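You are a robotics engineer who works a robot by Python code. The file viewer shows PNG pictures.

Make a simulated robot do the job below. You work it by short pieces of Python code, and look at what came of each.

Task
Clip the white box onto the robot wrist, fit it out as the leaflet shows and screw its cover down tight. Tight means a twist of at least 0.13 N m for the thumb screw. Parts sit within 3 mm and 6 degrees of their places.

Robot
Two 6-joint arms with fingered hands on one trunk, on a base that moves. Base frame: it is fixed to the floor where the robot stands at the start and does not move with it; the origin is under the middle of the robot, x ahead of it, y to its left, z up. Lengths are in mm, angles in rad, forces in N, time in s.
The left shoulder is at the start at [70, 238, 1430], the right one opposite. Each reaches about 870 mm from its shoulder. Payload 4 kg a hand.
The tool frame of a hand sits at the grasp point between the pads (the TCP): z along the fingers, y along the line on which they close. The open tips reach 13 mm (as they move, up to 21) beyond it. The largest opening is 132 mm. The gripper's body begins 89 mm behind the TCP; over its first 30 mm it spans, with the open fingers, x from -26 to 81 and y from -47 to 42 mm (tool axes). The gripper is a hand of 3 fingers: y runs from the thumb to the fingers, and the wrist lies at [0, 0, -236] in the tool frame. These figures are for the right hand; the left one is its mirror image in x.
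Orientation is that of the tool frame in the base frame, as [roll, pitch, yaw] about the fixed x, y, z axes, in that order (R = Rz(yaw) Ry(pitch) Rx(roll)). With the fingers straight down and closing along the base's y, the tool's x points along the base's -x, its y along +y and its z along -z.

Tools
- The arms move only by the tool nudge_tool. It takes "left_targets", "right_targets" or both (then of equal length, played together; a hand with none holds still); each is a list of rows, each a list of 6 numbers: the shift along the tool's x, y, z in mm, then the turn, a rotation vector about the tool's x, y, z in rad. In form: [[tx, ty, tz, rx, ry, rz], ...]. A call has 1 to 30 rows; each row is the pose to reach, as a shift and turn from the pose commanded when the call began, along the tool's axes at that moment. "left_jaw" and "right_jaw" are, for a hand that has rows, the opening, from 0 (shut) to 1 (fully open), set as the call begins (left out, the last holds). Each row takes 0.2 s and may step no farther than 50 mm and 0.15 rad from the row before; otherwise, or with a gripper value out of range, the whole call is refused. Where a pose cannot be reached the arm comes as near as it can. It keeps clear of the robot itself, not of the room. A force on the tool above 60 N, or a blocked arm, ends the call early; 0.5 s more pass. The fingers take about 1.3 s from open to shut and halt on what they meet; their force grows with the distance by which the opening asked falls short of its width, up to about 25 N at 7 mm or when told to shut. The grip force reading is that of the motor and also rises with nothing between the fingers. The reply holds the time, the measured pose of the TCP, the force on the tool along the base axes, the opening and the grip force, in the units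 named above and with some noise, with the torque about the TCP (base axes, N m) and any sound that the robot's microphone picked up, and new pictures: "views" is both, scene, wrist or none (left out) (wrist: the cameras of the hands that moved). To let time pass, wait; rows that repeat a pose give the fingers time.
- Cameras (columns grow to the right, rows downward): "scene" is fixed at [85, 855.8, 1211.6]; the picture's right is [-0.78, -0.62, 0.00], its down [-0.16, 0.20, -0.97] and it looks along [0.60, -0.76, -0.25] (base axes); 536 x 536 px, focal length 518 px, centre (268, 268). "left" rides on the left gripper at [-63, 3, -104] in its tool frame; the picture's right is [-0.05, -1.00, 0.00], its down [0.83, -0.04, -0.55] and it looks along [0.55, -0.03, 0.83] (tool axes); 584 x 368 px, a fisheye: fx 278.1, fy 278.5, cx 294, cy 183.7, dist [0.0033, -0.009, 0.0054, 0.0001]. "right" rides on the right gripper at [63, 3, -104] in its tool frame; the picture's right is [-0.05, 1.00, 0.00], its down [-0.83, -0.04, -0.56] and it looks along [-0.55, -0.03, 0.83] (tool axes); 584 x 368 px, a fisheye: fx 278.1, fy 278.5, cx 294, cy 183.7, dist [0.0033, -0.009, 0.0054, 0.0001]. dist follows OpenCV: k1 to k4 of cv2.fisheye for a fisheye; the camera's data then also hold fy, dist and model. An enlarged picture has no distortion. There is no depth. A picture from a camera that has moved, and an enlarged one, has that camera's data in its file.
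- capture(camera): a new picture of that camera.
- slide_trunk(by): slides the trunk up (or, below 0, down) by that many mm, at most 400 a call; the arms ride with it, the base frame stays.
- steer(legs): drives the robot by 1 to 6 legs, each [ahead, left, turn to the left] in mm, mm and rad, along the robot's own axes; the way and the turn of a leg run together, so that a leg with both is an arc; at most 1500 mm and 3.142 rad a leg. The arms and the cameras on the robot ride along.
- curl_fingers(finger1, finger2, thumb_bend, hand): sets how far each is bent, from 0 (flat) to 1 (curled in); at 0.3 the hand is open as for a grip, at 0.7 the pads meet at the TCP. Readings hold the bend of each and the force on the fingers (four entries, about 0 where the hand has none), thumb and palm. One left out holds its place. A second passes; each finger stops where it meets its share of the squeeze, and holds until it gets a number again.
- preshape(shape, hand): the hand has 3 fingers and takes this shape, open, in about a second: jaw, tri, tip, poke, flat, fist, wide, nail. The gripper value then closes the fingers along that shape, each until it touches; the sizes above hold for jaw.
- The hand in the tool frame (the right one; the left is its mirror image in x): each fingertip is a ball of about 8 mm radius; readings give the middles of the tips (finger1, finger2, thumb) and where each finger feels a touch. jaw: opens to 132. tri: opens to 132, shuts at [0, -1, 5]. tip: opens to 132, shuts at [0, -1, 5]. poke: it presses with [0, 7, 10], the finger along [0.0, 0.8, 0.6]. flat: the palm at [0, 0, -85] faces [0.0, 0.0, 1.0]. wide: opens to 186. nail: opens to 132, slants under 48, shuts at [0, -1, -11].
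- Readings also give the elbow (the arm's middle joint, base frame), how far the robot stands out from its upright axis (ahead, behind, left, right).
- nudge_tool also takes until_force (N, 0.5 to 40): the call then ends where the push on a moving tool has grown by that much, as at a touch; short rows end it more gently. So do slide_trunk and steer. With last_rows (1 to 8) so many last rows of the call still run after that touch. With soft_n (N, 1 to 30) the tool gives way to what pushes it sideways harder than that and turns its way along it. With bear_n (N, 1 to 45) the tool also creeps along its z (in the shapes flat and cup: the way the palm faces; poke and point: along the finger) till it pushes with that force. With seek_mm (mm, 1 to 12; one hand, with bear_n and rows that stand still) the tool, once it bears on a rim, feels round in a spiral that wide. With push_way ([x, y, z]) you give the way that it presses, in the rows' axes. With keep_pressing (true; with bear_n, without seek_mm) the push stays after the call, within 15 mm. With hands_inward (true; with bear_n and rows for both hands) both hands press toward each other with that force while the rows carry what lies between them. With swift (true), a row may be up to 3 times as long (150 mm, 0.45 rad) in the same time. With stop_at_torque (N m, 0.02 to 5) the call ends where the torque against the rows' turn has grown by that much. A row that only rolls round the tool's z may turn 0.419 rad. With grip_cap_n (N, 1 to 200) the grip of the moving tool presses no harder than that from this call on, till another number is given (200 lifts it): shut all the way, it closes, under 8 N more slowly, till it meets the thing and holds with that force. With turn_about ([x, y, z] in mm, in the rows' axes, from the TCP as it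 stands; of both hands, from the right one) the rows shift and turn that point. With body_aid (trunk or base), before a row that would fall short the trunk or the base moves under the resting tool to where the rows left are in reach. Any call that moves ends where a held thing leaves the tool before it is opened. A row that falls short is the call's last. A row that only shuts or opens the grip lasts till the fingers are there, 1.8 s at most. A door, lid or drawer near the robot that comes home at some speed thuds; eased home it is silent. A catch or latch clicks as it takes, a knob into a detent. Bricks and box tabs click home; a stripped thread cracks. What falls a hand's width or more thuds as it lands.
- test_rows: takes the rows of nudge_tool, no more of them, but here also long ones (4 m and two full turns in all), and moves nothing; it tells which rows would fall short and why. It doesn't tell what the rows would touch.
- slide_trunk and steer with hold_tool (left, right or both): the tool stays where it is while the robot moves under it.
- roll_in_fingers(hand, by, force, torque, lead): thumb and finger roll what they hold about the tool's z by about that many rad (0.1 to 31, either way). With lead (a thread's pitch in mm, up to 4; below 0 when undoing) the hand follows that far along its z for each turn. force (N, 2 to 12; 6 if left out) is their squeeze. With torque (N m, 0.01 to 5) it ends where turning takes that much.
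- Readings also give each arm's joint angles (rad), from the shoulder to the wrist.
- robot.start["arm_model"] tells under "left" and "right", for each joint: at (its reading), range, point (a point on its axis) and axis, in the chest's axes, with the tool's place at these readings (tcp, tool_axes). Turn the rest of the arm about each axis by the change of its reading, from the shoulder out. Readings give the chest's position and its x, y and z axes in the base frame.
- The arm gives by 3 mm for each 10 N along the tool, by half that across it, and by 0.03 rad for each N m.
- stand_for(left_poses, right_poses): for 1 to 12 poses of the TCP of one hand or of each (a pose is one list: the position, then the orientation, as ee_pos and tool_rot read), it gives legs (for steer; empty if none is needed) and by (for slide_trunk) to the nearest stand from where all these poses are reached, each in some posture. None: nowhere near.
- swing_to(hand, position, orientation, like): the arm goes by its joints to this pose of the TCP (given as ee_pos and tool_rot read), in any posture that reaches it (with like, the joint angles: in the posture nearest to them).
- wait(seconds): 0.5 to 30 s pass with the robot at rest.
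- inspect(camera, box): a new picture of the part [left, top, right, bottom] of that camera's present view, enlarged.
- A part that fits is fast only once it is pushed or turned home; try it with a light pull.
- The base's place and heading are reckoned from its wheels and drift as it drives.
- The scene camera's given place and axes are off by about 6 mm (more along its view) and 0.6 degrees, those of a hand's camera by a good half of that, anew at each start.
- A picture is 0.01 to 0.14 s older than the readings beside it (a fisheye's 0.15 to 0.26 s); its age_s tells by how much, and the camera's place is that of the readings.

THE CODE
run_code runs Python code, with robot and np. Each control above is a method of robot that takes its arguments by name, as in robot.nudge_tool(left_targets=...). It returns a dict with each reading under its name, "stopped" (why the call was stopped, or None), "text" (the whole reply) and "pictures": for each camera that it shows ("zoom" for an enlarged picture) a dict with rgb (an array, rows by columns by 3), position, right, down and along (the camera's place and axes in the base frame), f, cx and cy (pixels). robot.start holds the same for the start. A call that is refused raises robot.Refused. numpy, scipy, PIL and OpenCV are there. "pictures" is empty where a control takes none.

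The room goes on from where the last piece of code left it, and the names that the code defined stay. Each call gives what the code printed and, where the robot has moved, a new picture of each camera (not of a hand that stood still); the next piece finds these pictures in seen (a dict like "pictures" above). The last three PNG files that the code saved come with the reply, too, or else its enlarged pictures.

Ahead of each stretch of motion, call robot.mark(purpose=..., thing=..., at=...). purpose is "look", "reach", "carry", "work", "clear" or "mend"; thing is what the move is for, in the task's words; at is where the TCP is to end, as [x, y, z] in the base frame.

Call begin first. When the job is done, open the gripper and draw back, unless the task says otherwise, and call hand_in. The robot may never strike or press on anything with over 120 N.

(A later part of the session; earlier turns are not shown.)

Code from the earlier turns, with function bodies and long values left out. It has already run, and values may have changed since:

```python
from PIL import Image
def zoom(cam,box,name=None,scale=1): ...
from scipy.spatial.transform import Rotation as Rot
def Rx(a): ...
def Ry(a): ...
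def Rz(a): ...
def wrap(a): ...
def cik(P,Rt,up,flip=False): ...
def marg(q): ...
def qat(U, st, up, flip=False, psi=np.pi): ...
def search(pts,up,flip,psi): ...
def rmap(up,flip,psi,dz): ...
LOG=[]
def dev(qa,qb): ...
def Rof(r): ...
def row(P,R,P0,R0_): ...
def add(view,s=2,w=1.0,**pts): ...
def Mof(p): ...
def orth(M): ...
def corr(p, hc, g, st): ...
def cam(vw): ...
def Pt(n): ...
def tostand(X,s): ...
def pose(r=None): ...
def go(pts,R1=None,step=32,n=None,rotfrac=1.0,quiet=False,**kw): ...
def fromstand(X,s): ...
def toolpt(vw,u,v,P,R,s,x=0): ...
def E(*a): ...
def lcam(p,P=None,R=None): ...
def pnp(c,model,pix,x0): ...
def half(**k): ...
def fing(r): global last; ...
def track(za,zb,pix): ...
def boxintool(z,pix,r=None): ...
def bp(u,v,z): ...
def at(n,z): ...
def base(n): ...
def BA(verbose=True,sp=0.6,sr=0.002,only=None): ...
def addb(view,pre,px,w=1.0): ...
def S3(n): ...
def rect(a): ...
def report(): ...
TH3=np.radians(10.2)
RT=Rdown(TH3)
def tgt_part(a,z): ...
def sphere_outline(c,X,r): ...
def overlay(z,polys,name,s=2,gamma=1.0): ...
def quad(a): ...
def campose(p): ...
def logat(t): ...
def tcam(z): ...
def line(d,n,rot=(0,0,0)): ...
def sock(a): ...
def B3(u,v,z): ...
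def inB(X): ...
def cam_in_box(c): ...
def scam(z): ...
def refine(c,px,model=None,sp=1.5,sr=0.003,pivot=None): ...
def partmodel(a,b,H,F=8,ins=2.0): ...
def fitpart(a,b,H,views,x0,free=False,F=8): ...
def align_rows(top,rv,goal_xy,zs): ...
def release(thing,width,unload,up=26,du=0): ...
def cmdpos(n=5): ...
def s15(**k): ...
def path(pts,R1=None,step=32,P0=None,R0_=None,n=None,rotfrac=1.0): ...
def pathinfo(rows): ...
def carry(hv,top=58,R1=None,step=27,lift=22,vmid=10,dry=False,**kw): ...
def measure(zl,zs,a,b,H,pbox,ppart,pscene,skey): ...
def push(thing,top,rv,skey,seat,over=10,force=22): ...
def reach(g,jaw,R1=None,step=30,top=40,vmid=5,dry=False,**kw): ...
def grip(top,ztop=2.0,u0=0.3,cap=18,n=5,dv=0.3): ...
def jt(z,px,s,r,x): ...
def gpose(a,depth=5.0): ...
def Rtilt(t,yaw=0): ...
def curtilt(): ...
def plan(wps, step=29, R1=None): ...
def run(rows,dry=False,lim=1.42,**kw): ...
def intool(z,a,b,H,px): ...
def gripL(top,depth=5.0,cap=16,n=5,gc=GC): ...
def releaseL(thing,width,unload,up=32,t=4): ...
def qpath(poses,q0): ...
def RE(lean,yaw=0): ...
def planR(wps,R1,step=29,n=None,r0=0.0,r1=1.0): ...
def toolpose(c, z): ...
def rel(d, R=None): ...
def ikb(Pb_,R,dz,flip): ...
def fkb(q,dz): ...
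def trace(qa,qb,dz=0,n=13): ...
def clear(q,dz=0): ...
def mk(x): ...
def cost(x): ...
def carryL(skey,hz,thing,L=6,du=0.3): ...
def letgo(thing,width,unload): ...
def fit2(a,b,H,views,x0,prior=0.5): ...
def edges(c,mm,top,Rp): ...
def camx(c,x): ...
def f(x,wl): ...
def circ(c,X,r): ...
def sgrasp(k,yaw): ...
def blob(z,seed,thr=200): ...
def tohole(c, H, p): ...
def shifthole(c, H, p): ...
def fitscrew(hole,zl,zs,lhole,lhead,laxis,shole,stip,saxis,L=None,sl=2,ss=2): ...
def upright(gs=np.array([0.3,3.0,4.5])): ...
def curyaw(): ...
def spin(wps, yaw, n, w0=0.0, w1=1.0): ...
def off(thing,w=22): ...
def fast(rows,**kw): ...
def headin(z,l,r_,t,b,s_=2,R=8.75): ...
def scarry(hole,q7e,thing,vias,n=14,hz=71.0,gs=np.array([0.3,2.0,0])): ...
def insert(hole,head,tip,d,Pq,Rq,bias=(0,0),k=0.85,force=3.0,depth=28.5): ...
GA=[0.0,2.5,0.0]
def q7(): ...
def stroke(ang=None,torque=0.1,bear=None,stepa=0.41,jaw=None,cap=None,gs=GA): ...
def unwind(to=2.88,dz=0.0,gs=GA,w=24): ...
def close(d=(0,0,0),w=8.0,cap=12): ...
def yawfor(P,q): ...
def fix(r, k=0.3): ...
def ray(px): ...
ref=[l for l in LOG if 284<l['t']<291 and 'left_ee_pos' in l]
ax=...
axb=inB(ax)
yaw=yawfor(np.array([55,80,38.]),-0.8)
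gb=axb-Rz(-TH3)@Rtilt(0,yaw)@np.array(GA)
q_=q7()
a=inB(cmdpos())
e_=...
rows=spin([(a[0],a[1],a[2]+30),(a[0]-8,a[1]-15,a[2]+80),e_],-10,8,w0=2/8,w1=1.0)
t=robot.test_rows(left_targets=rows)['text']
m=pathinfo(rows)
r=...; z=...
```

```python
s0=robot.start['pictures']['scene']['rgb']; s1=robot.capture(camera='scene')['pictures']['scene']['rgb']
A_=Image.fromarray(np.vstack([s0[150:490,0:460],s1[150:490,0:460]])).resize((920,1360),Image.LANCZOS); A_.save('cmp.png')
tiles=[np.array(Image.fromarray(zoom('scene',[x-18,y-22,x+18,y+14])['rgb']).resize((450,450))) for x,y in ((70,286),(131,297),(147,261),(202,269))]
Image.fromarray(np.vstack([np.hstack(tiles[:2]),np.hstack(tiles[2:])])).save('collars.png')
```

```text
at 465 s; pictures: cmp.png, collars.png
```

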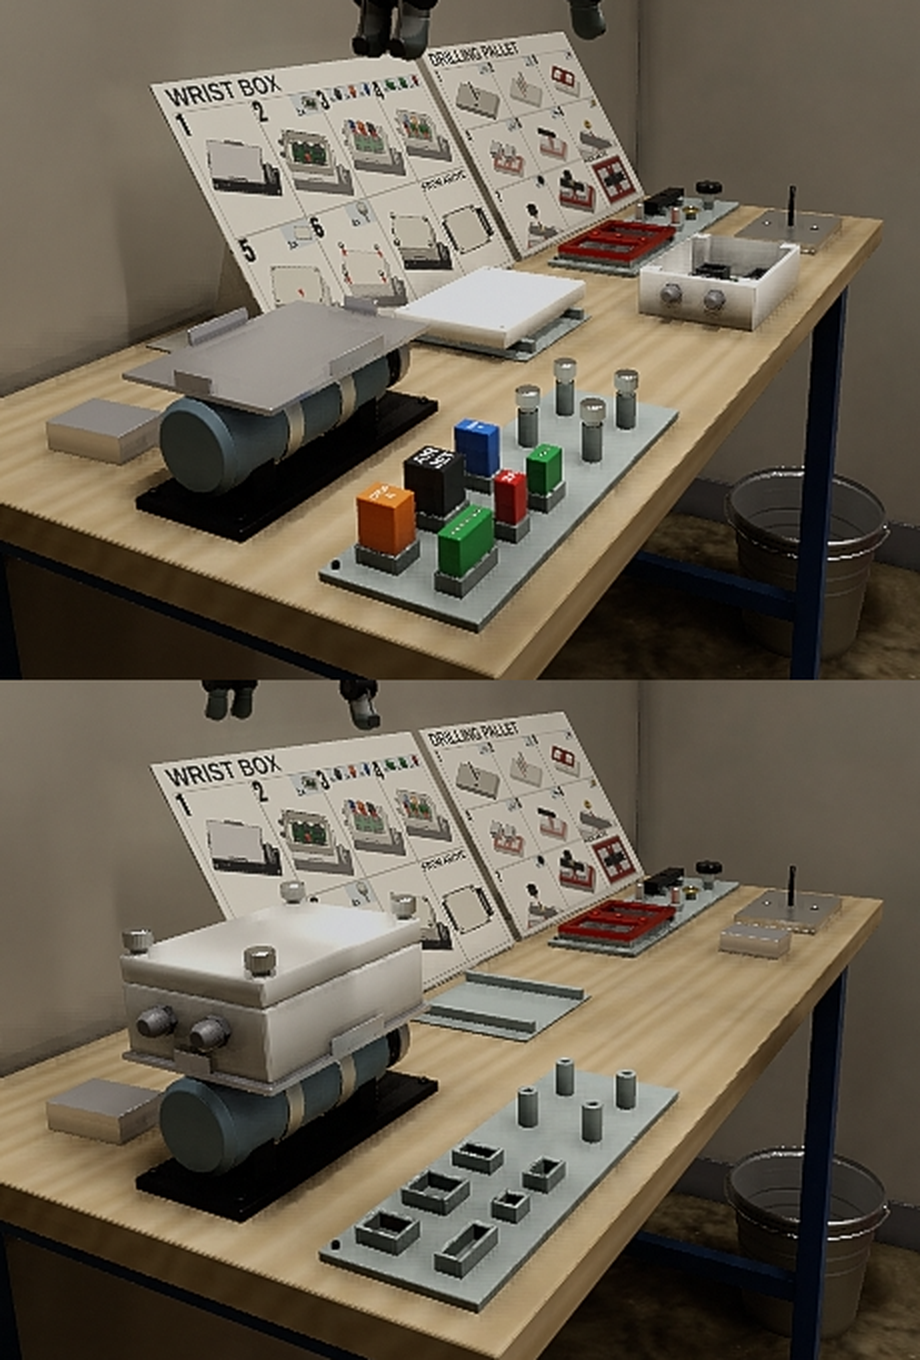

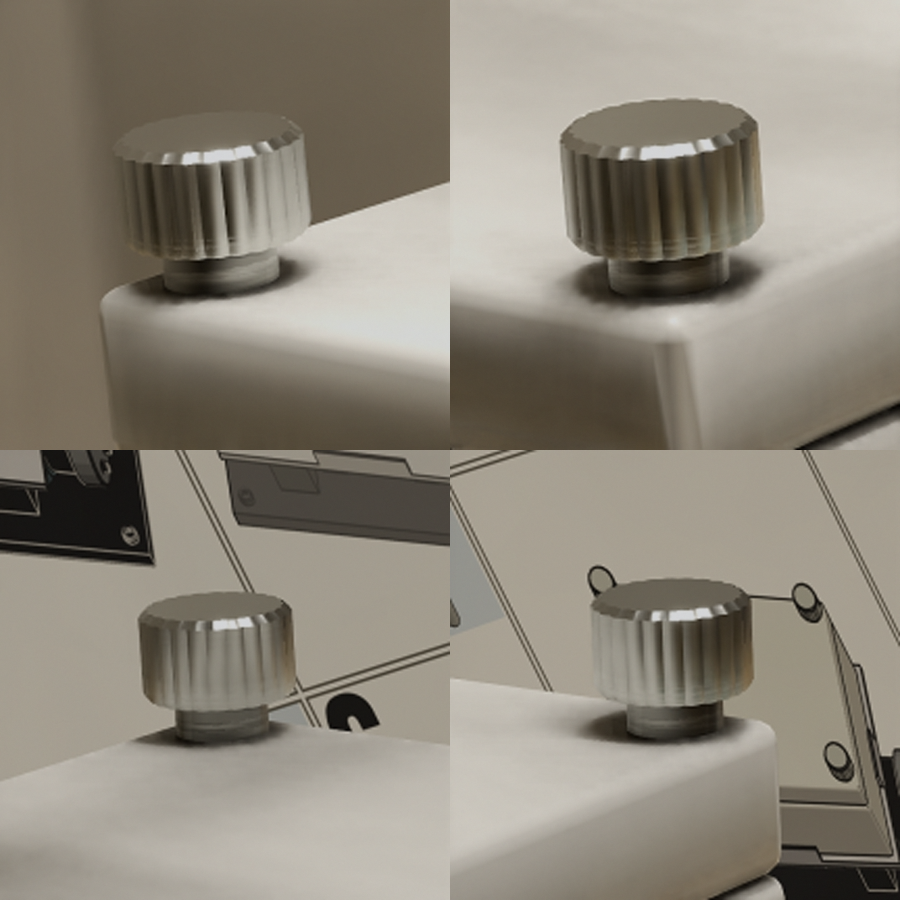

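Request:
hand_in()

```text
Handed in.
```

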